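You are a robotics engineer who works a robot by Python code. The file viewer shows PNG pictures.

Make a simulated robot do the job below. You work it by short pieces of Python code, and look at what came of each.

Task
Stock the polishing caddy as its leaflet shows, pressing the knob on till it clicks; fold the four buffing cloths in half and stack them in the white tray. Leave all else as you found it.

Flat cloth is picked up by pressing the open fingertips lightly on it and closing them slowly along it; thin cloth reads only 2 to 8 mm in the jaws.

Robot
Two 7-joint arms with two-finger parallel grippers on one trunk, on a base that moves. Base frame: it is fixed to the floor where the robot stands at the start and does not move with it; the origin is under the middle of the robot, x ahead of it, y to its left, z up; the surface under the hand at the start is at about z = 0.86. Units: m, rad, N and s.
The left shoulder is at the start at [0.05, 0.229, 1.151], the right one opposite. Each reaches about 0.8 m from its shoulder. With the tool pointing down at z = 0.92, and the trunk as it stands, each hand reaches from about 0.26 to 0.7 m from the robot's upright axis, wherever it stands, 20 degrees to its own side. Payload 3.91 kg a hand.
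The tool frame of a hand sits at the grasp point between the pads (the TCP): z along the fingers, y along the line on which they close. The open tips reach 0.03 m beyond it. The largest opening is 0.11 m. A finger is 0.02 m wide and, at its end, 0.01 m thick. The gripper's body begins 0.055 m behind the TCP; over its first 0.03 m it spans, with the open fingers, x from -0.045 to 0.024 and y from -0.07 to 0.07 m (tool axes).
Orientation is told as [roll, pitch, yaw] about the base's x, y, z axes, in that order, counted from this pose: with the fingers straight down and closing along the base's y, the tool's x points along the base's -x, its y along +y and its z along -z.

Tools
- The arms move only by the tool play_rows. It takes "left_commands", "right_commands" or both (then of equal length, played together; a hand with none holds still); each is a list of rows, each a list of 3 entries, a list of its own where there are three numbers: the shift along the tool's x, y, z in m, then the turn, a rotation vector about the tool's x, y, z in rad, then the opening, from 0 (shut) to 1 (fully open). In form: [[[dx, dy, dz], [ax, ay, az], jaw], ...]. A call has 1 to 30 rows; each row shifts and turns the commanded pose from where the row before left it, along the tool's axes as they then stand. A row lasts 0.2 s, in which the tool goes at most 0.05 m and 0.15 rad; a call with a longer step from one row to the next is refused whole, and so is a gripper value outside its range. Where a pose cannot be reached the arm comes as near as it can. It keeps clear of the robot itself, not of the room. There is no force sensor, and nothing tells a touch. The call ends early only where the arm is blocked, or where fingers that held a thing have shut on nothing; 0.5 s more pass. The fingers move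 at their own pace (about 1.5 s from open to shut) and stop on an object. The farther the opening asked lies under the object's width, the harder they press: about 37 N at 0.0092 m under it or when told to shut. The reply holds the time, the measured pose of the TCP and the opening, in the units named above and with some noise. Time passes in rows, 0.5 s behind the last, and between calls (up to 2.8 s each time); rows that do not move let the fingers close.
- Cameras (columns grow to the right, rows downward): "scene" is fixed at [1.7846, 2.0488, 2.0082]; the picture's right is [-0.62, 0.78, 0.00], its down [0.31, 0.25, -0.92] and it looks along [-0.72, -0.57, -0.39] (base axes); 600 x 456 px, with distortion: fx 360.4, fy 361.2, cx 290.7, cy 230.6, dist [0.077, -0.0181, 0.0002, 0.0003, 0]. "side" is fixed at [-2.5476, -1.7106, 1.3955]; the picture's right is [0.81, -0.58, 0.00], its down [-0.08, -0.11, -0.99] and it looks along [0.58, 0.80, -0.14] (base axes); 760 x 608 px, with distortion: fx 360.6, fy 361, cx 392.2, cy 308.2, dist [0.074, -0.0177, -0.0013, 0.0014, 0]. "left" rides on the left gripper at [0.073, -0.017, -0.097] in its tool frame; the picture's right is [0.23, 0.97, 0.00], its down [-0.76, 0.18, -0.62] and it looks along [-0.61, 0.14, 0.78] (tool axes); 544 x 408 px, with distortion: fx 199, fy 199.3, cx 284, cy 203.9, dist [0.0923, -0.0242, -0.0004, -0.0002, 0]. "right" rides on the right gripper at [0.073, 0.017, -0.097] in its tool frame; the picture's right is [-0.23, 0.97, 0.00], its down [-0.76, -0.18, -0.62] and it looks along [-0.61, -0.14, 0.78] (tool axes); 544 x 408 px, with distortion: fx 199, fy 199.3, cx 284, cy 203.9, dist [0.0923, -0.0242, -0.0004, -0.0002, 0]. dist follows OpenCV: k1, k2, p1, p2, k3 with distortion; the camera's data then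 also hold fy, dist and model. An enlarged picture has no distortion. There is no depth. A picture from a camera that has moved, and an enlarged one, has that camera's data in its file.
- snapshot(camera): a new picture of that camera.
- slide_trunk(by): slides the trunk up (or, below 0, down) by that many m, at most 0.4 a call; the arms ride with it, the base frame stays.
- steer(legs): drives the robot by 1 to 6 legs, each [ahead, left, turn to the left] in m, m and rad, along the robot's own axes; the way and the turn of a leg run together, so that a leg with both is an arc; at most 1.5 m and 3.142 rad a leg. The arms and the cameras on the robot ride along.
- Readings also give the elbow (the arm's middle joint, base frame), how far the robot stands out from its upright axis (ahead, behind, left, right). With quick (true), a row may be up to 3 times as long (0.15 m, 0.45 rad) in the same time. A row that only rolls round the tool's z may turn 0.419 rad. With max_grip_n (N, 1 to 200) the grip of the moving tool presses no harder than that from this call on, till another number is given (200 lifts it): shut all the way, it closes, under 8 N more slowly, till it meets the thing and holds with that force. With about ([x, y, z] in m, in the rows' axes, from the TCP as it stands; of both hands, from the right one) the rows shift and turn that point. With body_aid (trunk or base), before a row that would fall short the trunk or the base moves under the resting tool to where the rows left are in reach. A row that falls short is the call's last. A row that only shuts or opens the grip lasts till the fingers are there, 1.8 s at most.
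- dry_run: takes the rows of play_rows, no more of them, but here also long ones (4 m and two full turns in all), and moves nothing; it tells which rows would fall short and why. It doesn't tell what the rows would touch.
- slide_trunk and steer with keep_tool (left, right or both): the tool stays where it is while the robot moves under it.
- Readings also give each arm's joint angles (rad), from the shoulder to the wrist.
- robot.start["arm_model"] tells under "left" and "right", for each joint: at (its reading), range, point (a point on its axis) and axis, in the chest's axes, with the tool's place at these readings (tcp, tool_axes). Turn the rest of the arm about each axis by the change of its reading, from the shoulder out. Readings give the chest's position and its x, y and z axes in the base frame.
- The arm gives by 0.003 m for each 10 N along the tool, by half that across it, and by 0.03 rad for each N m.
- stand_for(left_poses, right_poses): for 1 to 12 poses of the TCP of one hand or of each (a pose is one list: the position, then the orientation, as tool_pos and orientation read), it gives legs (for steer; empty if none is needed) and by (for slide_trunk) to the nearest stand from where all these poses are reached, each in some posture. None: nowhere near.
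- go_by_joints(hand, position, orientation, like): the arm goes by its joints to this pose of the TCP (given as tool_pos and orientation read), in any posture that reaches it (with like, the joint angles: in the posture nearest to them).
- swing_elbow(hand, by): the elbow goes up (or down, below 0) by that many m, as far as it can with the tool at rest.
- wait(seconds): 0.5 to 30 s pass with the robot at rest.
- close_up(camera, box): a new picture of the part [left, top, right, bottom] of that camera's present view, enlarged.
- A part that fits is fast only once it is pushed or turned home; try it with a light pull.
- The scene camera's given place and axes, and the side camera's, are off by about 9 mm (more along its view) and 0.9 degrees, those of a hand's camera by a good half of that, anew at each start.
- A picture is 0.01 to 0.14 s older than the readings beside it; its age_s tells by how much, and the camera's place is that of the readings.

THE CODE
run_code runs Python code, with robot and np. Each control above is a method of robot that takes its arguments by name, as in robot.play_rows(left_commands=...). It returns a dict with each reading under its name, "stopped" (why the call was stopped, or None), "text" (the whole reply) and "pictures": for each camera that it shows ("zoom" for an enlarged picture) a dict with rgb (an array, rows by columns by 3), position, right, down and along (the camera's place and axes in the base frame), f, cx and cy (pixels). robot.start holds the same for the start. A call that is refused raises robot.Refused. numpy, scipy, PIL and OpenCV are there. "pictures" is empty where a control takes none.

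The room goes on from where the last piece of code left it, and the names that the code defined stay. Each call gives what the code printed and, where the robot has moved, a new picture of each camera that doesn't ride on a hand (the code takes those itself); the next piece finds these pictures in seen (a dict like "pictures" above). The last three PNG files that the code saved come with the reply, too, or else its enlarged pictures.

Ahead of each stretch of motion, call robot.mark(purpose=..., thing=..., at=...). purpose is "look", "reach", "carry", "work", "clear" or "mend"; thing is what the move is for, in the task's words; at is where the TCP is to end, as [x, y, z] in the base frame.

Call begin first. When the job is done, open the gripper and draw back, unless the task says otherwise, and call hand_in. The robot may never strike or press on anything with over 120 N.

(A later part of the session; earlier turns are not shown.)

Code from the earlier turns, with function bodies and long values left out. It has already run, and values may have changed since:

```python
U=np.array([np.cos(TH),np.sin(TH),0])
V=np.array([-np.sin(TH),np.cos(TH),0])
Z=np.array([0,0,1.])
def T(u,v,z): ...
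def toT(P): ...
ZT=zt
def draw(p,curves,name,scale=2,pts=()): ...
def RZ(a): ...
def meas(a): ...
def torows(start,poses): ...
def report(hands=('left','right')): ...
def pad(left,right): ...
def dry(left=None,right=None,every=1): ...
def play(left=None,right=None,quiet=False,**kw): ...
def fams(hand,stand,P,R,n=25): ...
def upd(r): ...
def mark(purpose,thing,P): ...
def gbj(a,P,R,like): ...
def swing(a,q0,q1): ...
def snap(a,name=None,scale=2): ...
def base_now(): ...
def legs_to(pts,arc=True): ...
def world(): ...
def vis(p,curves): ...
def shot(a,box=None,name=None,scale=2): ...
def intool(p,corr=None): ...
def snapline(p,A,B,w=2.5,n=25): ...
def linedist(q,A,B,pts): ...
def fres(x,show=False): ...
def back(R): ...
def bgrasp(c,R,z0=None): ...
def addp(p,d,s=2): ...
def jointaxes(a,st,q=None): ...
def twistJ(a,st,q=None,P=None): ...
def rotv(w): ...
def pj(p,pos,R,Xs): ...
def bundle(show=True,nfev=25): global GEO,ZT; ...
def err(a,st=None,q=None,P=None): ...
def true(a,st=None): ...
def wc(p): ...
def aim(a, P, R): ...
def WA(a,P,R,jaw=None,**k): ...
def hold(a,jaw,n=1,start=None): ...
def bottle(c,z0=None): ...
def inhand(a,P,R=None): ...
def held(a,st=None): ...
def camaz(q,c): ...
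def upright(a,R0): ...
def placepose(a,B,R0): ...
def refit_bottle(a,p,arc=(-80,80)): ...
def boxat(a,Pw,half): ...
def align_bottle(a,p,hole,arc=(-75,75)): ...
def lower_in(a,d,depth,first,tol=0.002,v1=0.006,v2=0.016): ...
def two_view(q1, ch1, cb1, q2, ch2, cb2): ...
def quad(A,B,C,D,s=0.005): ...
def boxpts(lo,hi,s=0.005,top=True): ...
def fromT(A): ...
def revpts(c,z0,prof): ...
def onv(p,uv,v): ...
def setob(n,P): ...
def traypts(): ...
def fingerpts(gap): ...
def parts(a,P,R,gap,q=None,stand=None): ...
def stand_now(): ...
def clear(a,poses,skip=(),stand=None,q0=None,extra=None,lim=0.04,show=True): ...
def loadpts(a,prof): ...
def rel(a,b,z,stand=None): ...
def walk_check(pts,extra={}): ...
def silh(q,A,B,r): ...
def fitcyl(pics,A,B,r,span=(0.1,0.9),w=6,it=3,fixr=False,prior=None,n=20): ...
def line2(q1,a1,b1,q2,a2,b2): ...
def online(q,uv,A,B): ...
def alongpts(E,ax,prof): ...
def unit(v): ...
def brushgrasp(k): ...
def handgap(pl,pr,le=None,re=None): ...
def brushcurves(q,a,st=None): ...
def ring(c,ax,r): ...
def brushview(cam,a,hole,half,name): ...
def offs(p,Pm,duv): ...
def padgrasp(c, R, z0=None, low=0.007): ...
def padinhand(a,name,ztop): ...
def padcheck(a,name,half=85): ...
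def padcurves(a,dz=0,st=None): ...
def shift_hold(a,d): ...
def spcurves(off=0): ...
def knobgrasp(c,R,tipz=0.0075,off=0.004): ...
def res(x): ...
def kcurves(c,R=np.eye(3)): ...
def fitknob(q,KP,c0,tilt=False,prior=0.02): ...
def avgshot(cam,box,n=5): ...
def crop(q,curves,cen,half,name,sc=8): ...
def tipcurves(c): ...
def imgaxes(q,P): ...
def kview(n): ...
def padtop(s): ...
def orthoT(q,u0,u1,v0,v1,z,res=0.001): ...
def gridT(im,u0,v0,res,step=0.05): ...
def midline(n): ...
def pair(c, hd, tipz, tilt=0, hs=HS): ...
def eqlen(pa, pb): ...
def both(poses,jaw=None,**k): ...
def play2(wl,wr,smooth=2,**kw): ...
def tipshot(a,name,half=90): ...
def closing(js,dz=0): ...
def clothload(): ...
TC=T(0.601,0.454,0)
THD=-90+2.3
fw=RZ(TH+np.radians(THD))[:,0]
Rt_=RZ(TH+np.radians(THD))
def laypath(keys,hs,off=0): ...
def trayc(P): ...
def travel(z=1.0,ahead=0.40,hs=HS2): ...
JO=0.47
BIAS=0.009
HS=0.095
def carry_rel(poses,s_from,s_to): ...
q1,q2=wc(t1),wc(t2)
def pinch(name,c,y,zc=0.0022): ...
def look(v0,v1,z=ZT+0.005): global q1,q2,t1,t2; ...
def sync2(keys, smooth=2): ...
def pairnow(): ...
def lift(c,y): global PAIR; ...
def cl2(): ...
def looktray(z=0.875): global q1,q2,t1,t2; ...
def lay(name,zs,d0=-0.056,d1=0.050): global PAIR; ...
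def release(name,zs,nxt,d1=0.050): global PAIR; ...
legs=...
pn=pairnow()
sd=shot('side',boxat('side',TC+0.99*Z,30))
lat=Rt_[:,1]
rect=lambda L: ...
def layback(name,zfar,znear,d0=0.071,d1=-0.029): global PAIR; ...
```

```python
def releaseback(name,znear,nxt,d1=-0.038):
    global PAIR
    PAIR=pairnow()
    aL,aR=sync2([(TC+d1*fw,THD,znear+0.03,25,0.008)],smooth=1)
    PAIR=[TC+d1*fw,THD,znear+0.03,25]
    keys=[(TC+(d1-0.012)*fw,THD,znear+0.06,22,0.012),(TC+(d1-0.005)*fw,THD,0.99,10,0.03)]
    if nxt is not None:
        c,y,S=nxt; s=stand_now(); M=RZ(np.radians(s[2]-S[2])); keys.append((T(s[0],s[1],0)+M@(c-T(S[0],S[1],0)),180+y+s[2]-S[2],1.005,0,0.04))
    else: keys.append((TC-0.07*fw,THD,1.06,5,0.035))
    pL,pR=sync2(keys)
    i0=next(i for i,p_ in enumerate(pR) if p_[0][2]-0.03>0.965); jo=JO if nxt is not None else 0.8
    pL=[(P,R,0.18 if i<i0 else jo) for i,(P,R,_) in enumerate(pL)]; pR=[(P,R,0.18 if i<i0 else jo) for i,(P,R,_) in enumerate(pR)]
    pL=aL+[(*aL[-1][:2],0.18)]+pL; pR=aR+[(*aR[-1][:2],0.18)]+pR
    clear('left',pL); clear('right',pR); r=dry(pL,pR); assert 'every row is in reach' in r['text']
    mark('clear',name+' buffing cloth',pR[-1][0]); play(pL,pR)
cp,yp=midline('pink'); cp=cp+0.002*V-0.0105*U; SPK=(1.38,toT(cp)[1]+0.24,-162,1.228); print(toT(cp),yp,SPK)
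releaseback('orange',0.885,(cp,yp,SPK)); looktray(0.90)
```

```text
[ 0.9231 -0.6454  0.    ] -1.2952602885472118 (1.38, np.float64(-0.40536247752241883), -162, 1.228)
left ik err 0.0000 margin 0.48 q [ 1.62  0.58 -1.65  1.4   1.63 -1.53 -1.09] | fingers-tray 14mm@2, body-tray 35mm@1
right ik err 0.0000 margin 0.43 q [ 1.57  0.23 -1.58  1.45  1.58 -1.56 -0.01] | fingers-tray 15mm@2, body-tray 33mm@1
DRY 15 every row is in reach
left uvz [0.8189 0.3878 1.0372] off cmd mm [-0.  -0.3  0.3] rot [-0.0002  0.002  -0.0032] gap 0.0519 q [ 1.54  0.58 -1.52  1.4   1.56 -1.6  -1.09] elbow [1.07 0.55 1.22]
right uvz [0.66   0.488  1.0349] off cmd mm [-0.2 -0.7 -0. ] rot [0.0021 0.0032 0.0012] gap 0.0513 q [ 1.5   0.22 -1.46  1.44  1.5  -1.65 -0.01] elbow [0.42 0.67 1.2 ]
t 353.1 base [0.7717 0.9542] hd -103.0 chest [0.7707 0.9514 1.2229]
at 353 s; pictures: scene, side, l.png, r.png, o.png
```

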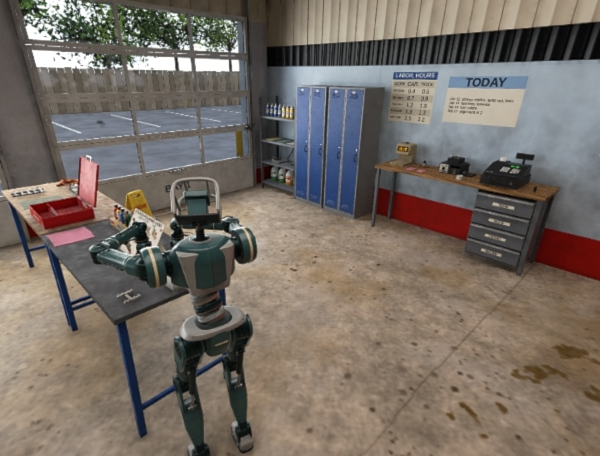

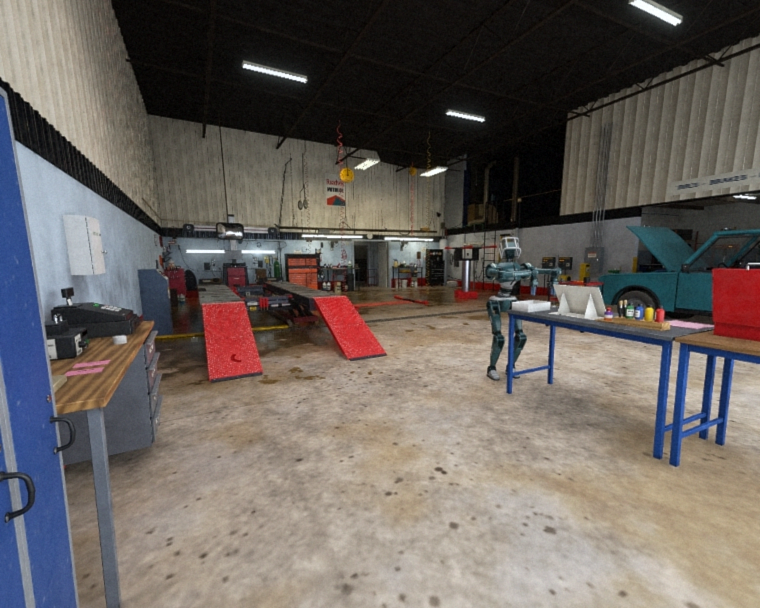

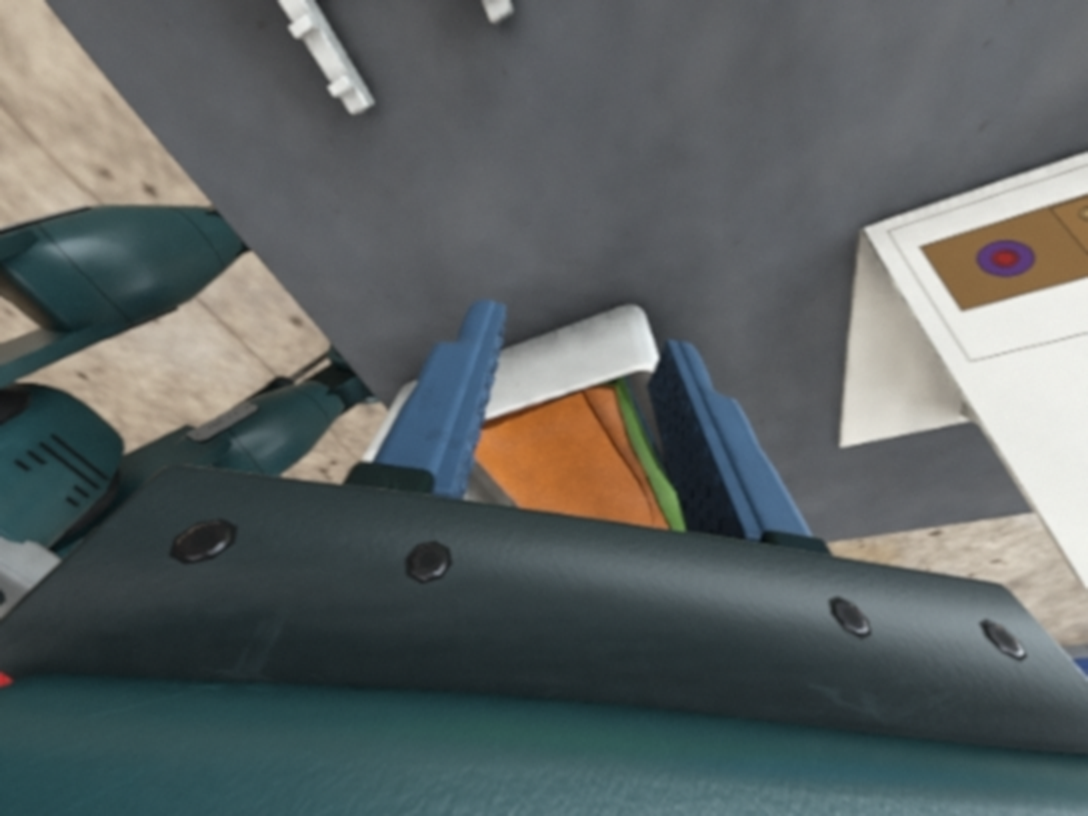

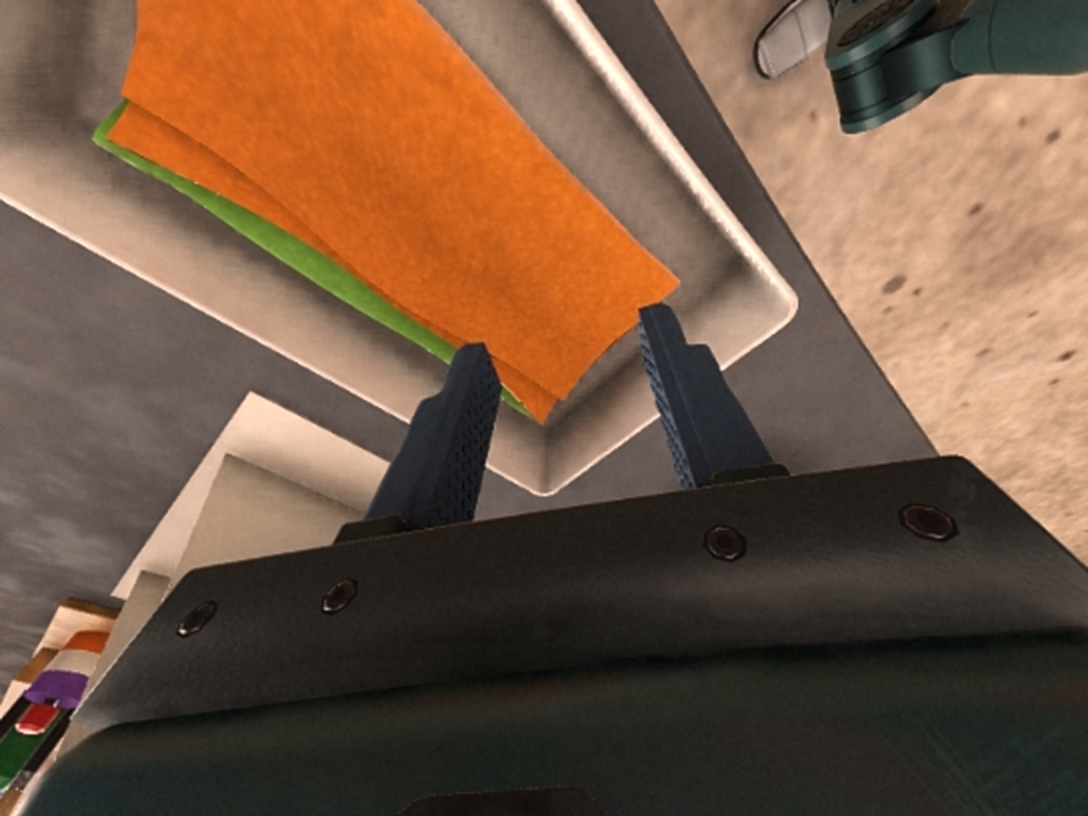

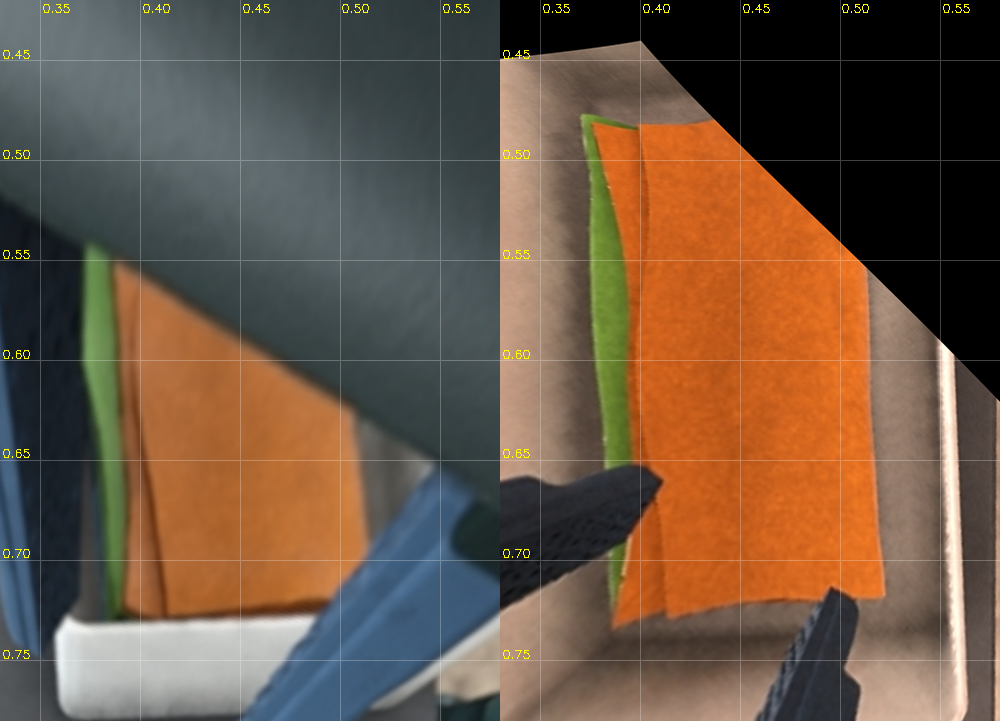

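```python
tr_or=(q1,q2)
cp=midline('pink')[0]+0.002*V+BIAS*U; SPK=(1.395,toT(cp)[1]+0.245,-162,1.228)
legs=walk_check([(1.19,0.96,-110),(1.41,0.48,-162),SPK[:3]])
ps=[(*pair(cp,180+yp,z,0,HS)['left'],JO) for z in (1.0,0.93,ZT+0.003)]
clear('left',ps,stand=SPK,lim=0.12)
mark('reach','pink buffing cloth',pair(cp,180+yp,ZT+0.003,0,HS)['right'][0])
r=upd(robot.steer(legs=legs)); report()
look(-0.81,-0.47)
sc=shot('scene',boxat('scene',TC+0.89*Z,40),'sc.png')
```

```text
legs [[-0.128, 0.4, -0.12], [0.181, 0.516, -0.908], [0.286, 0.833, 0.0]] axis-table 0.31 axis-leg 0.35
left fingers-tray 84mm@0
right fingers-tray 66mm@4
left ik err 0.0000 margin 0.44 q [ 1.32  0.54 -1.64  1.3   1.42 -1.32 -1.13] | fingers-table 3mm@2, camera-toolbox 70mm@2, body-table 83mm@2, camera-table 113mm@2
left uvz [ 0.8904 -0.7167  1.0371] off cmd mm [0. 0. 0.] rot [0. 0. 0.] gap 0.0519 q [ 1.54  0.58 -1.52  1.4   1.55 -1.6  -1.09] elbow [ 1.16 -0.86  1.22]
right uvz [ 0.9    -0.5293  1.0348] off cmd mm [0. 0. 0.] rot [0. 0. 0.] gap 0.0513 q [ 1.5   0.22 -1.46  1.45  1.5  -1.65 -0.01] elbow [ 0.94 -0.23  1.2 ]
t 369.1 base [ 1.3562 -0.4007] hd -163.6 chest [ 1.3579 -0.3983  1.2229]
at 369 s; pictures: scene, side, r.png, o.png, sc.png
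```

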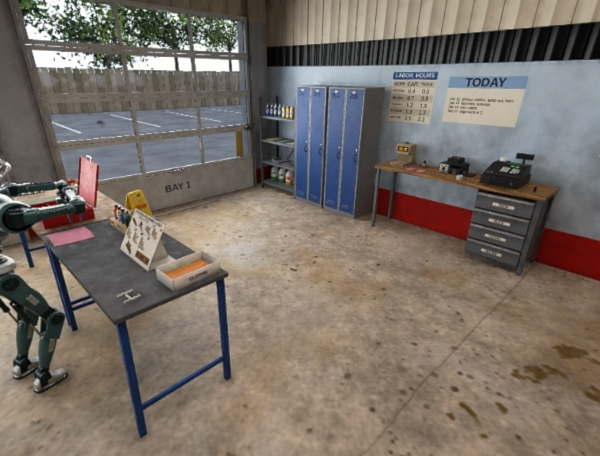

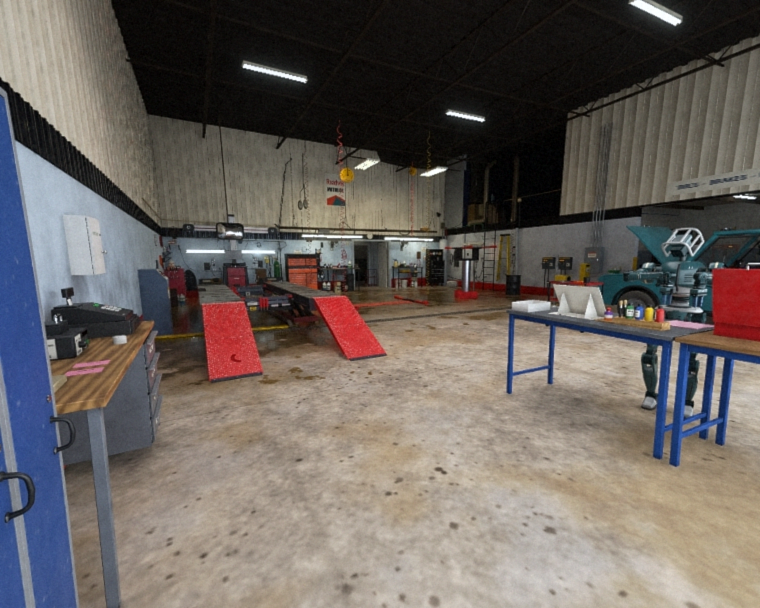

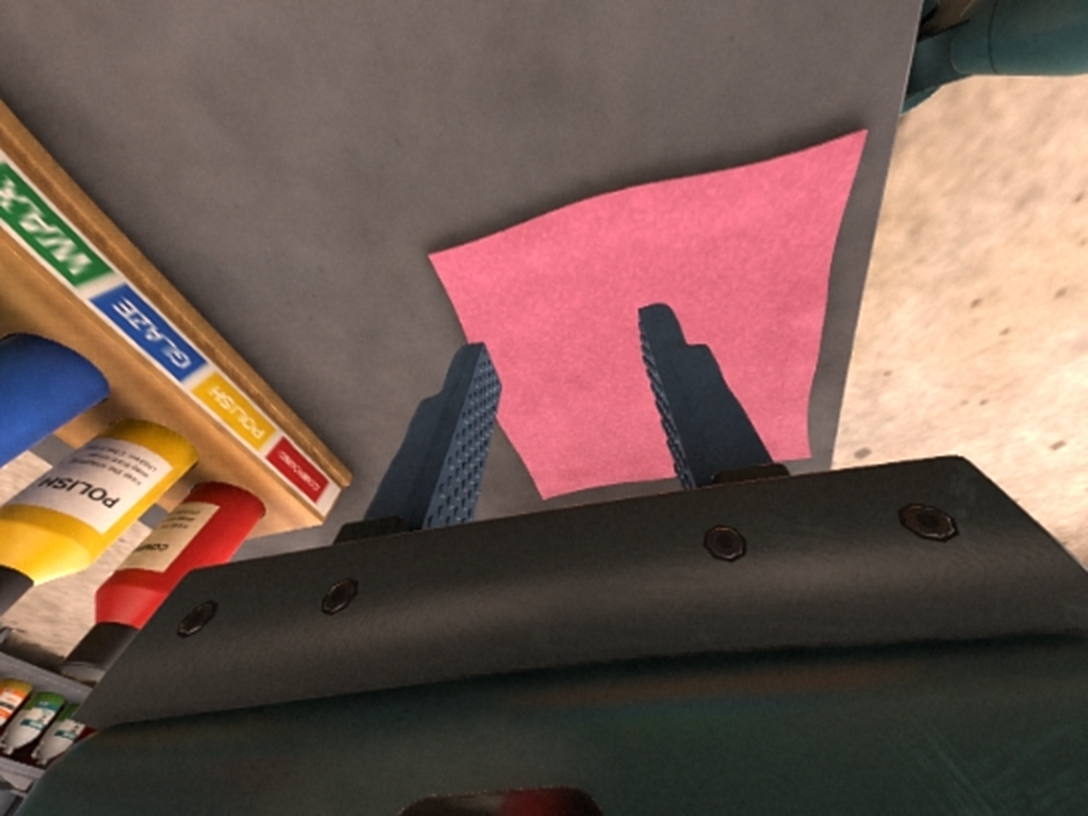

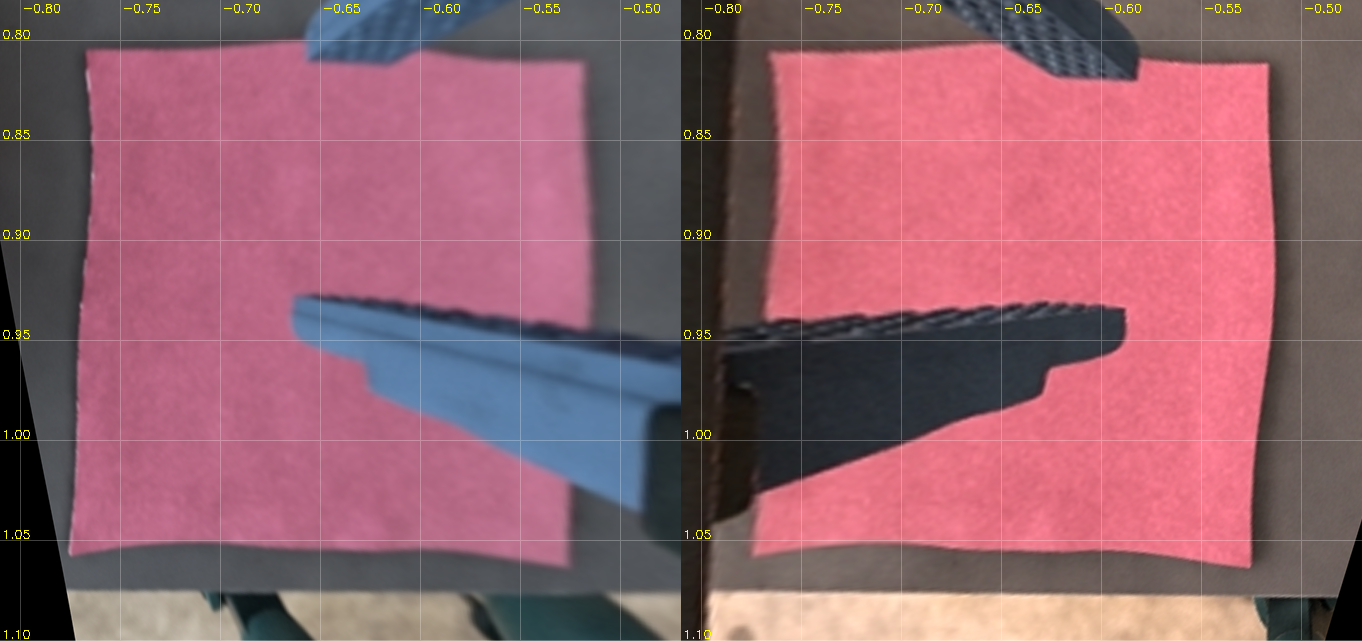

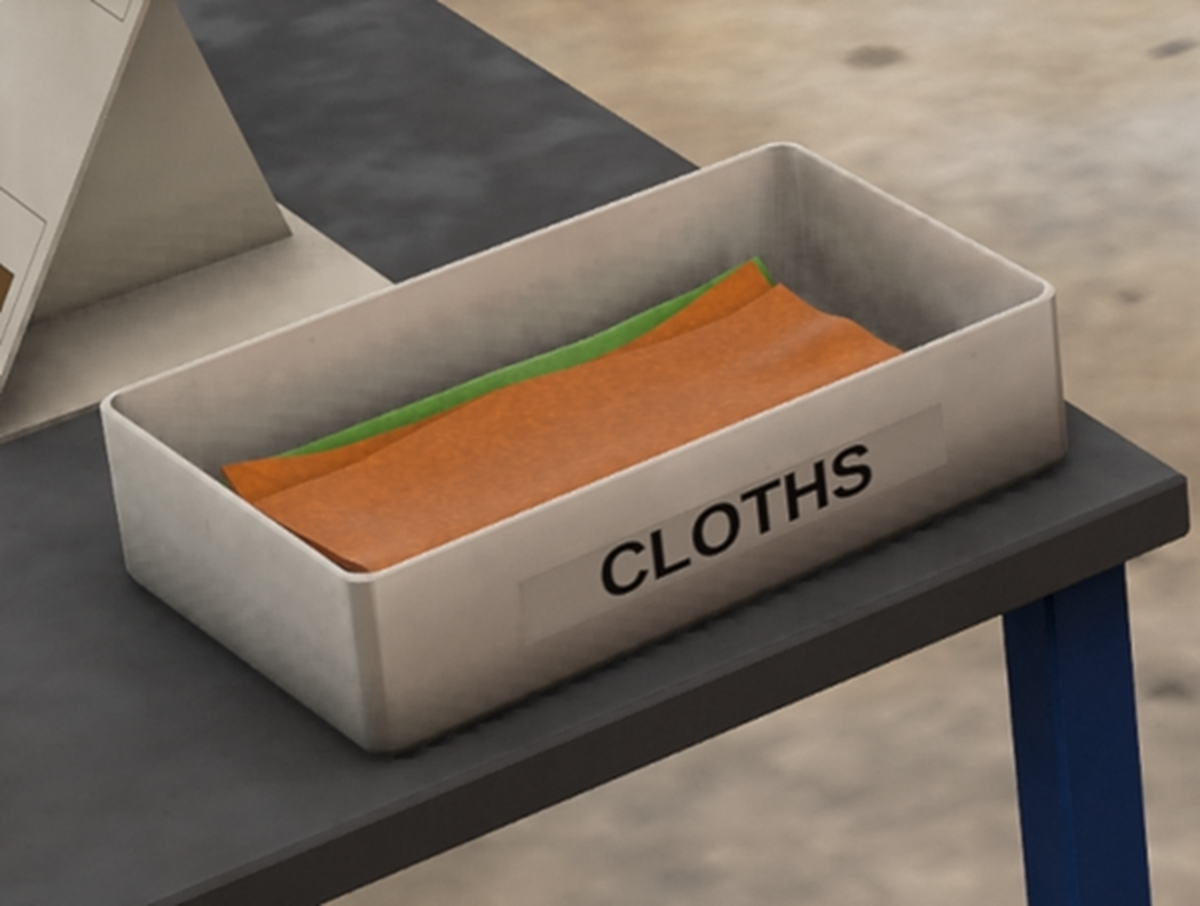

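```python
cp=T(0.9415,-0.646,0); yp=-1.6
pinch('pink',cp,yp); look(-0.81,-0.47)
```

```text
lag mm [1.3 1.5] tips [np.float64(3.5), np.float64(3.7)]
left uvz [ 0.9406 -0.7387  0.8957] off cmd mm [0.7 0.1 1.2] rot [-0.0004  0.0033 -0.0017] gap 0.0042 q [ 1.29  0.71 -1.61  1.52  1.37 -1.33 -1.04] elbow [ 1.2  -0.88  1.16]
right uvz [ 0.9472 -0.5518  0.8942] off cmd mm [ 1.3 -0.5  1.6] rot [ 0.0037 -0.0023 -0.0032] gap 0.0047 q [ 1.25  0.13 -1.62  1.41  1.29 -1.43  0.05] elbow [ 0.96 -0.26  1.13]
t 373.9 base [ 1.3562 -0.4008] hd -163.6 chest [ 1.3586 -0.3985  1.2289]
at 374 s; pictures: scene, side, l.png, r.png, o.png
```

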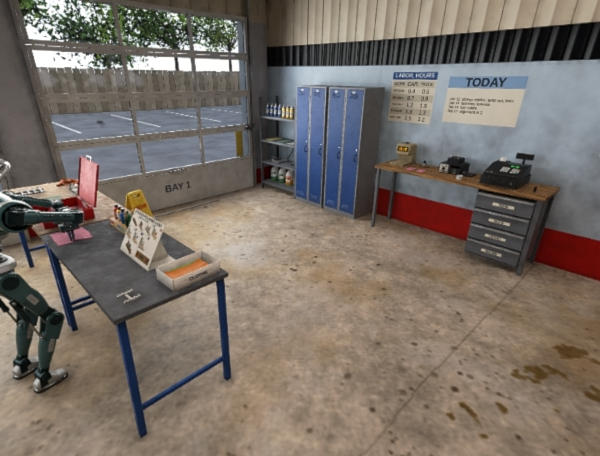

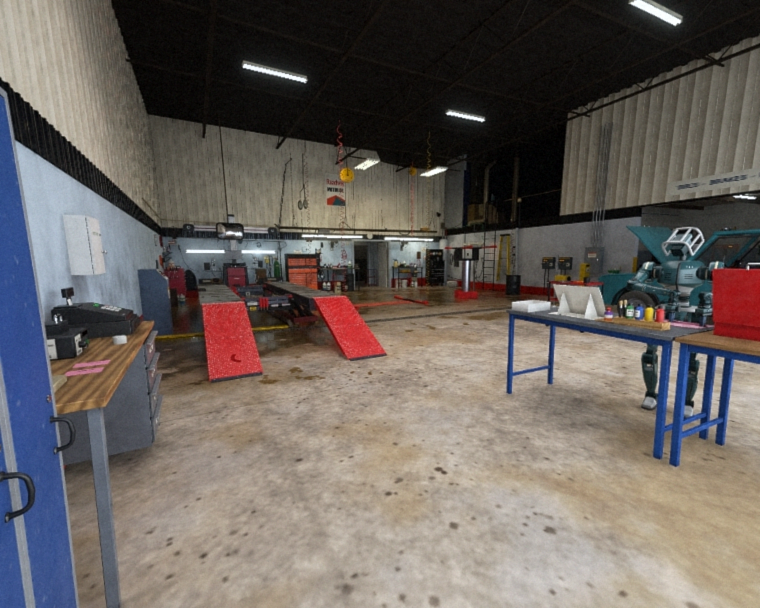

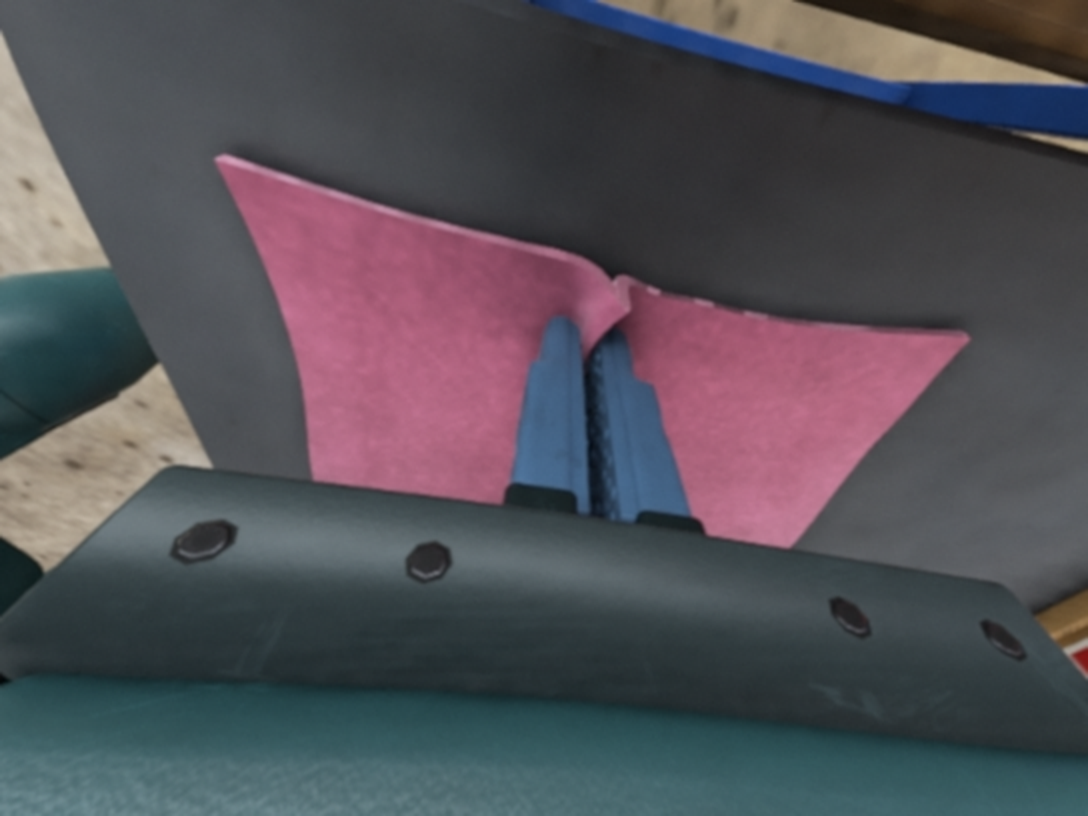

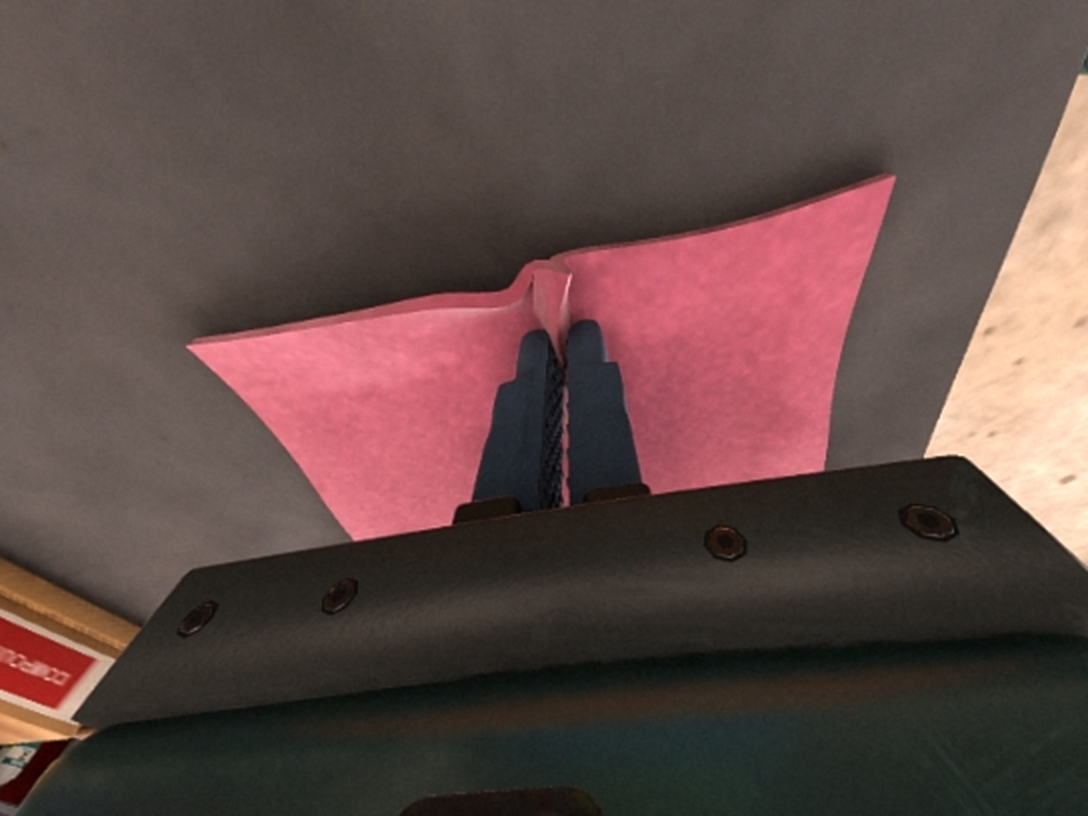

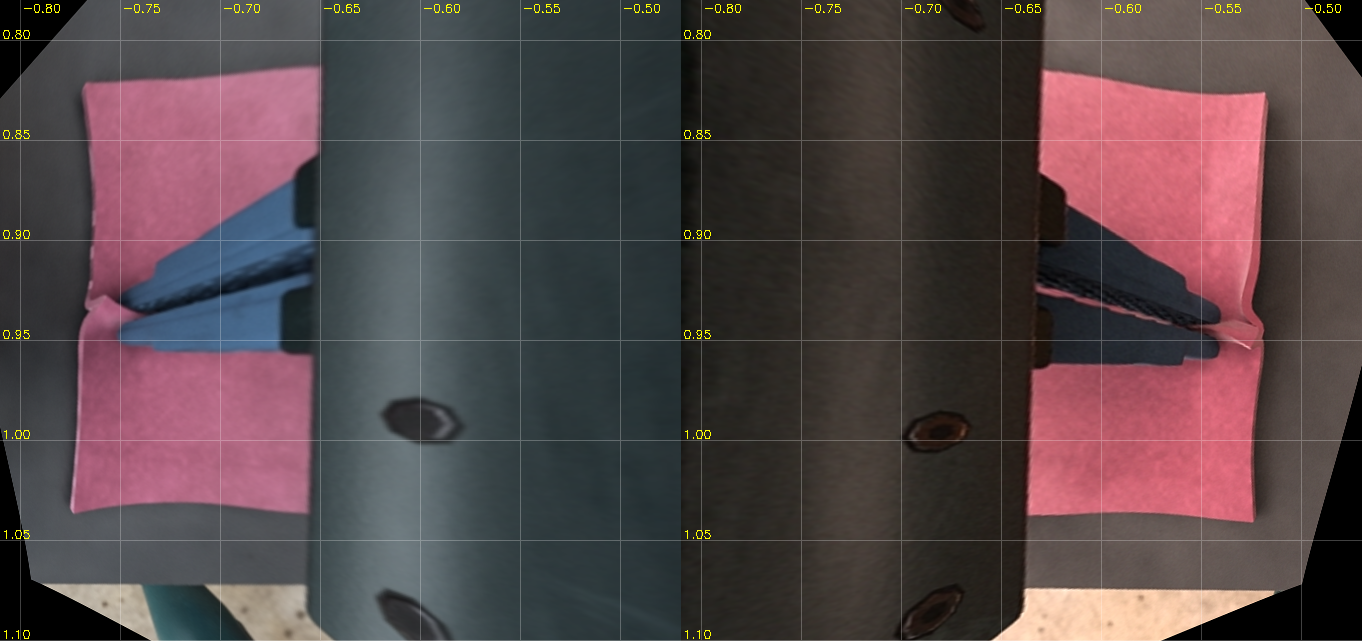

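```python
DE=-0.056; STR=(0.74,0.915,-100,1.228)
pL,pR=lift(cp,yp); print(len(pL)); clear('left',pL); clear('right',pR); r=dry(pL,pR)
if 'every row is in reach' in r['text']:
    mark('work','pink buffing cloth',pR[-1][0]); play(pL,pR)
    t1=shot('left',None,'l.png'); t2=shot('right',None,'r.png')
    sd0=shot('side',boxat('side',pairnow()[0]-0.05*Z,30),'sd0.png')
    legs=walk_check([(1.425,0.48,-163),(1.18,0.96,-112),STR[:3]],extra=cl2())
```

```text
17
left ik err 0.0000 margin 0.42 q [ 1.83  0.36 -1.64  1.79  1.83 -1.54  0.06] | fingers-table 8mm@0
right ik err 0.0000 margin 0.40 q [ 1.82  0.72 -1.66  1.82  1.77 -1.6  -0.69] | fingers-table 6mm@0
DRY 17 every row is in reach
left uvz [ 0.9813 -0.5341  1.1113] off cmd mm [ 0.1 -0.5 -0.1] rot [-0.0036 -0.0013  0.0004] gap 0.004 q [ 1.67  0.35 -1.45  1.79  1.7  -1.7   0.1 ] elbow [ 1.11 -0.8   1.26]
right uvz [ 0.8882 -0.3682  1.1105] off cmd mm [-0.3 -1.2  0.5] rot [0.0039 0.0006 0.0016] gap 0.0044 q [ 1.56  0.7  -1.33  1.82  1.63 -1.8  -0.66] elbow [ 0.95 -0.08  1.23]
t 377.8 base [ 1.3562 -0.4008] hd -163.6 chest [ 1.3578 -0.3988  1.2281]
legs [[-0.316, -0.823, 0.014], [-0.149, -0.537, 0.89], [0.165, -0.411, 0.209]] axis-table 0.28 axis-leg 0.35
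left load-tray 15mm@42, load-rest 73mm@19
right load-tray 14mm@41, load-rest 71mm@13
at 379 s; pictures: scene, side, l.png, r.png, sd0.png
```

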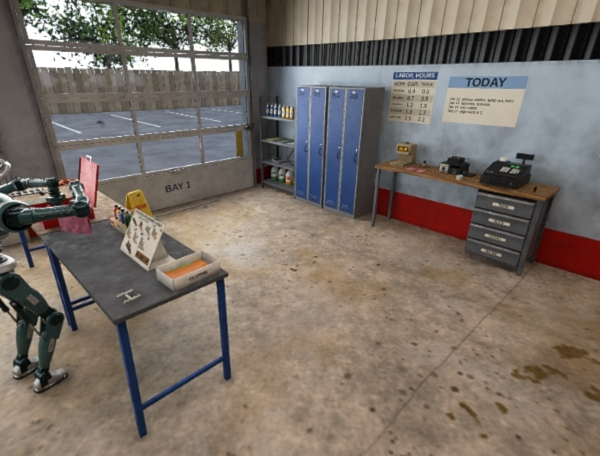

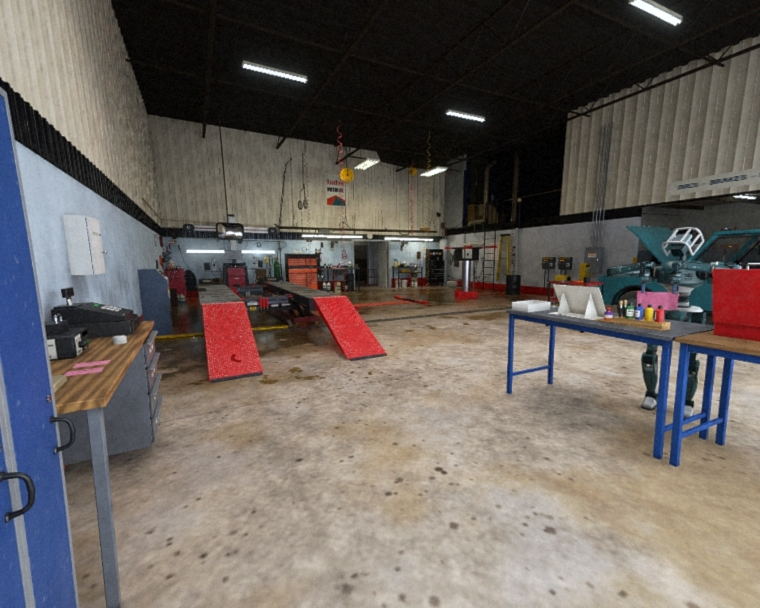

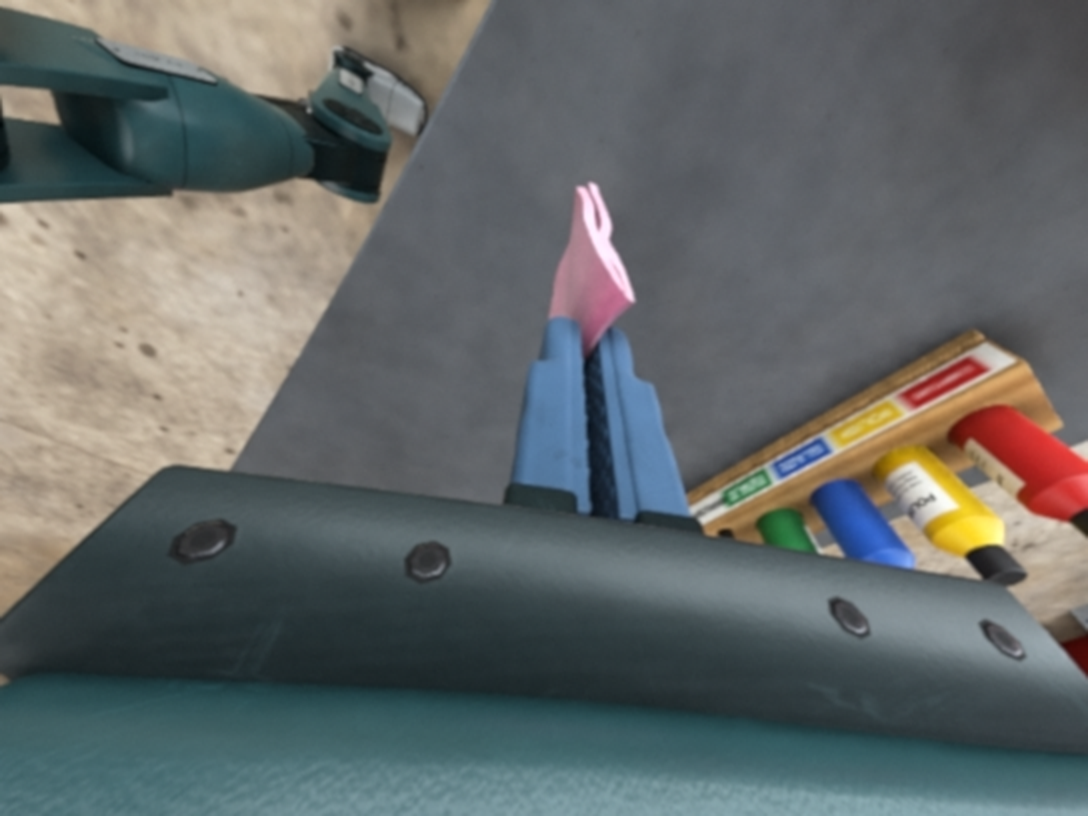

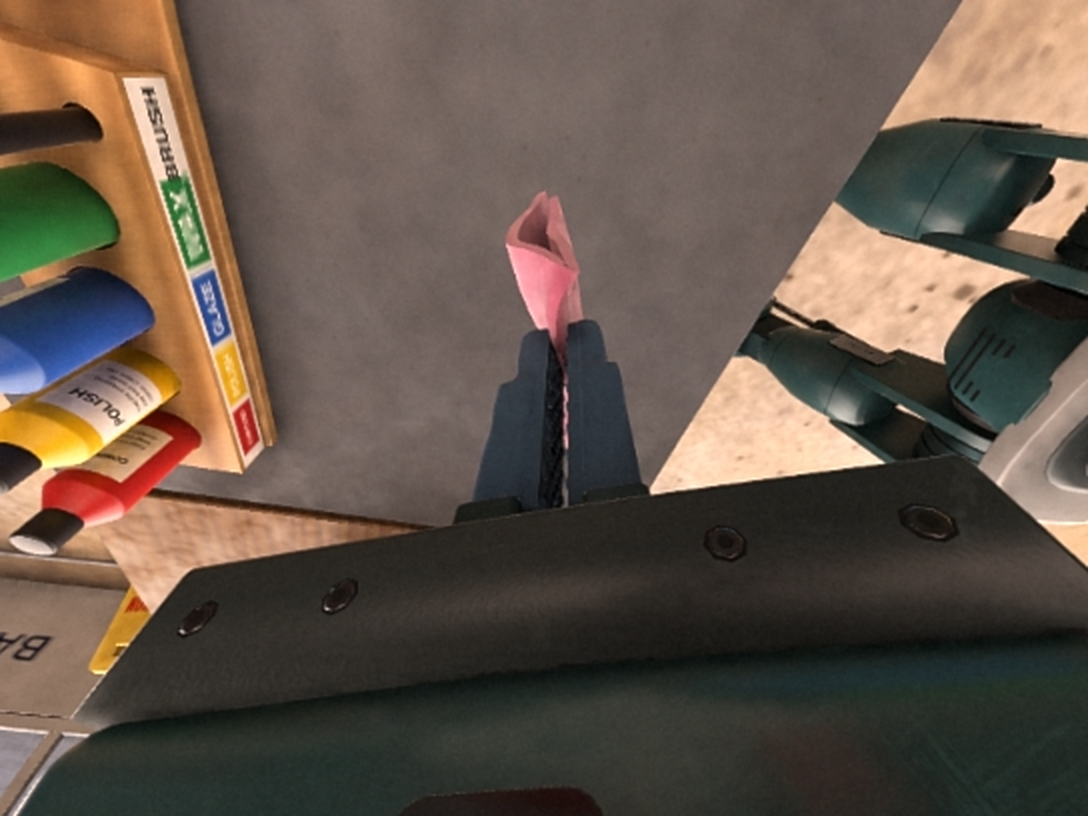

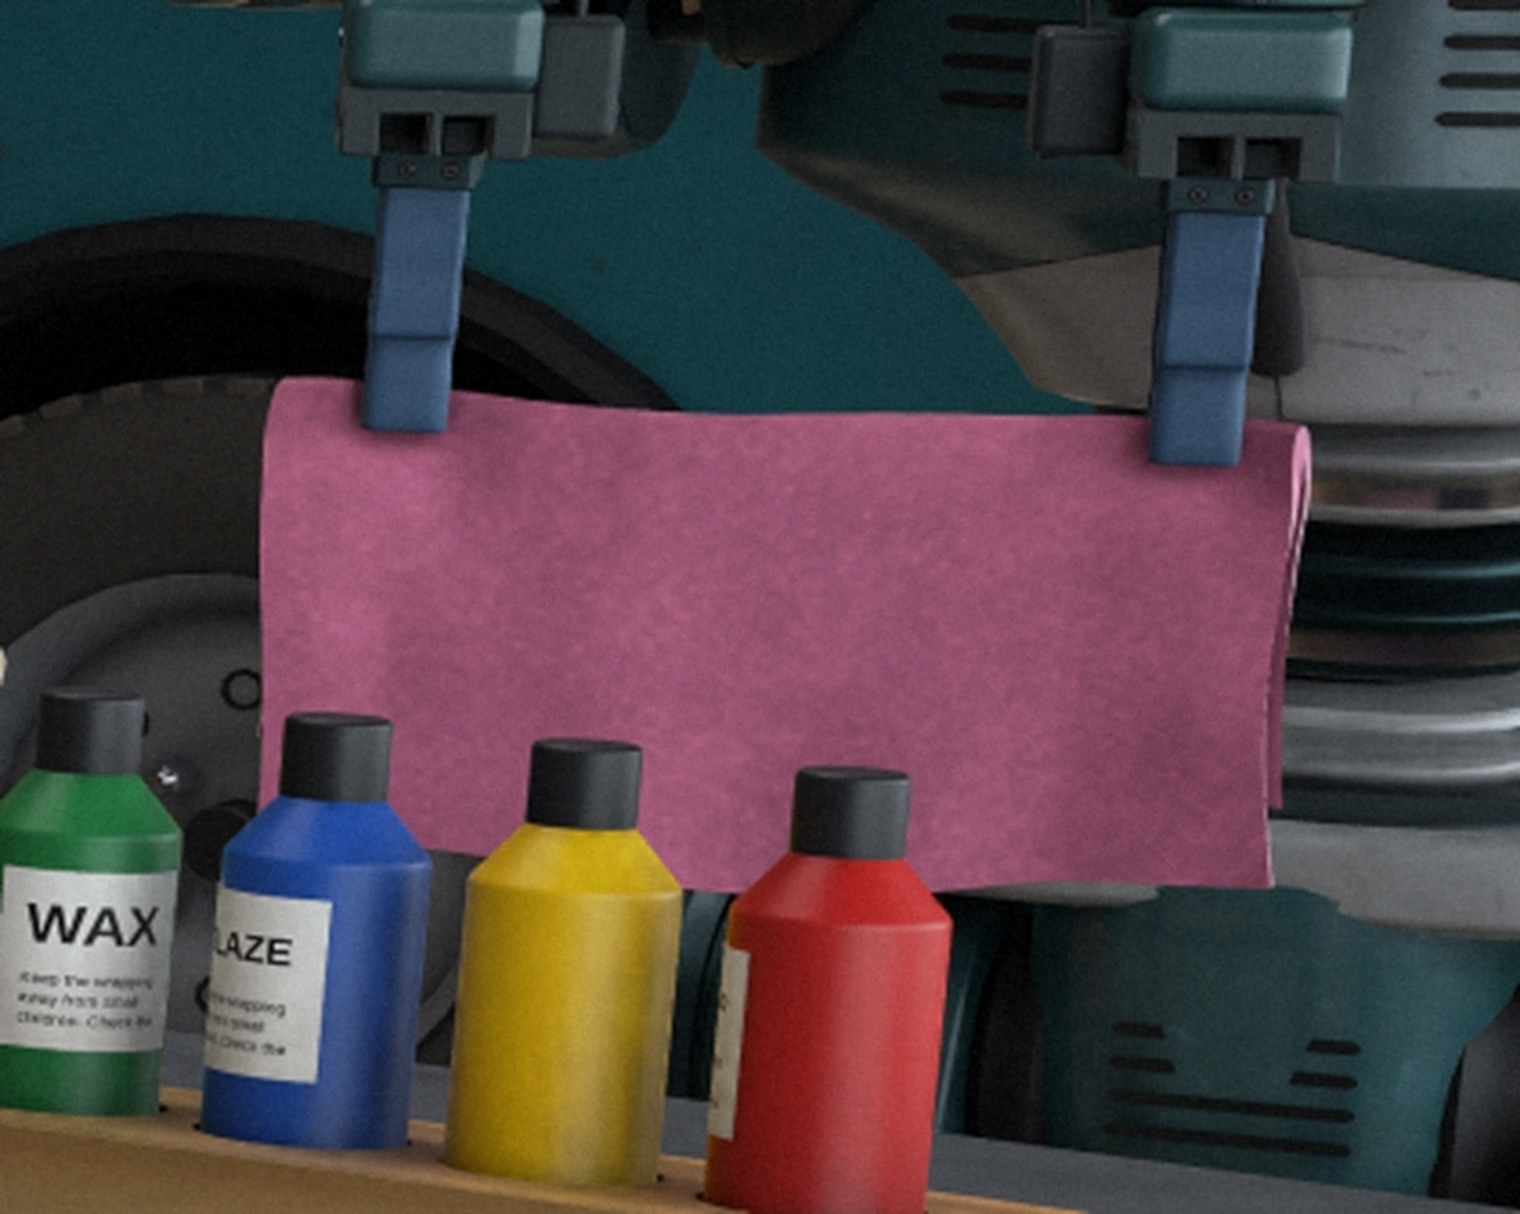

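```python
mark('carry','pink buffing cloth',pair(TC+0.045*fw,THD,0.935,-12,HS)['right'][0])
r=upd(robot.steer(legs=legs[:1]))
legs=walk_check([(1.18,0.96,-112),STR[:3]],extra=cl2())
r=upd(robot.steer(legs=legs)); report()
looktray(0.903); pn=pairnow(); print(trayc(pn[0]),pn[1:])
```

```text
legs [[-0.14, -0.527, 0.888], [0.165, -0.411, 0.209]] axis-table 0.31 axis-leg 0.35
left load-tray 15mm@23, load-rest 72mm@3
right load-tray 14mm@22, load-rest 72mm@0
left uvz [0.6992 0.518  1.1109] off cmd mm [0. 0. 0.] rot [0. 0. 0.] gap 0.0039 q [ 1.66  0.35 -1.45  1.79  1.7  -1.7   0.09] elbow [1.   0.52 1.26]
right uvz [0.5093 0.5082 1.1103] off cmd mm [0. 0. 0.] rot [0. 0. 0.] gap 0.0043 q [ 1.56  0.71 -1.33  1.83  1.63 -1.8  -0.66] elbow [0.28 0.69 1.23]
t 396.3 base [0.7422 0.9168] hd -100.2 chest [0.7444 0.9157 1.2282]
[-0.0571  0.0052  1.0799] [np.float64(-87.67285162028232), np.float64(1.0798794326933638), np.float64(-0.013864855149332972)]
at 397 s; pictures: scene, side, l.png, r.png, o.png
```

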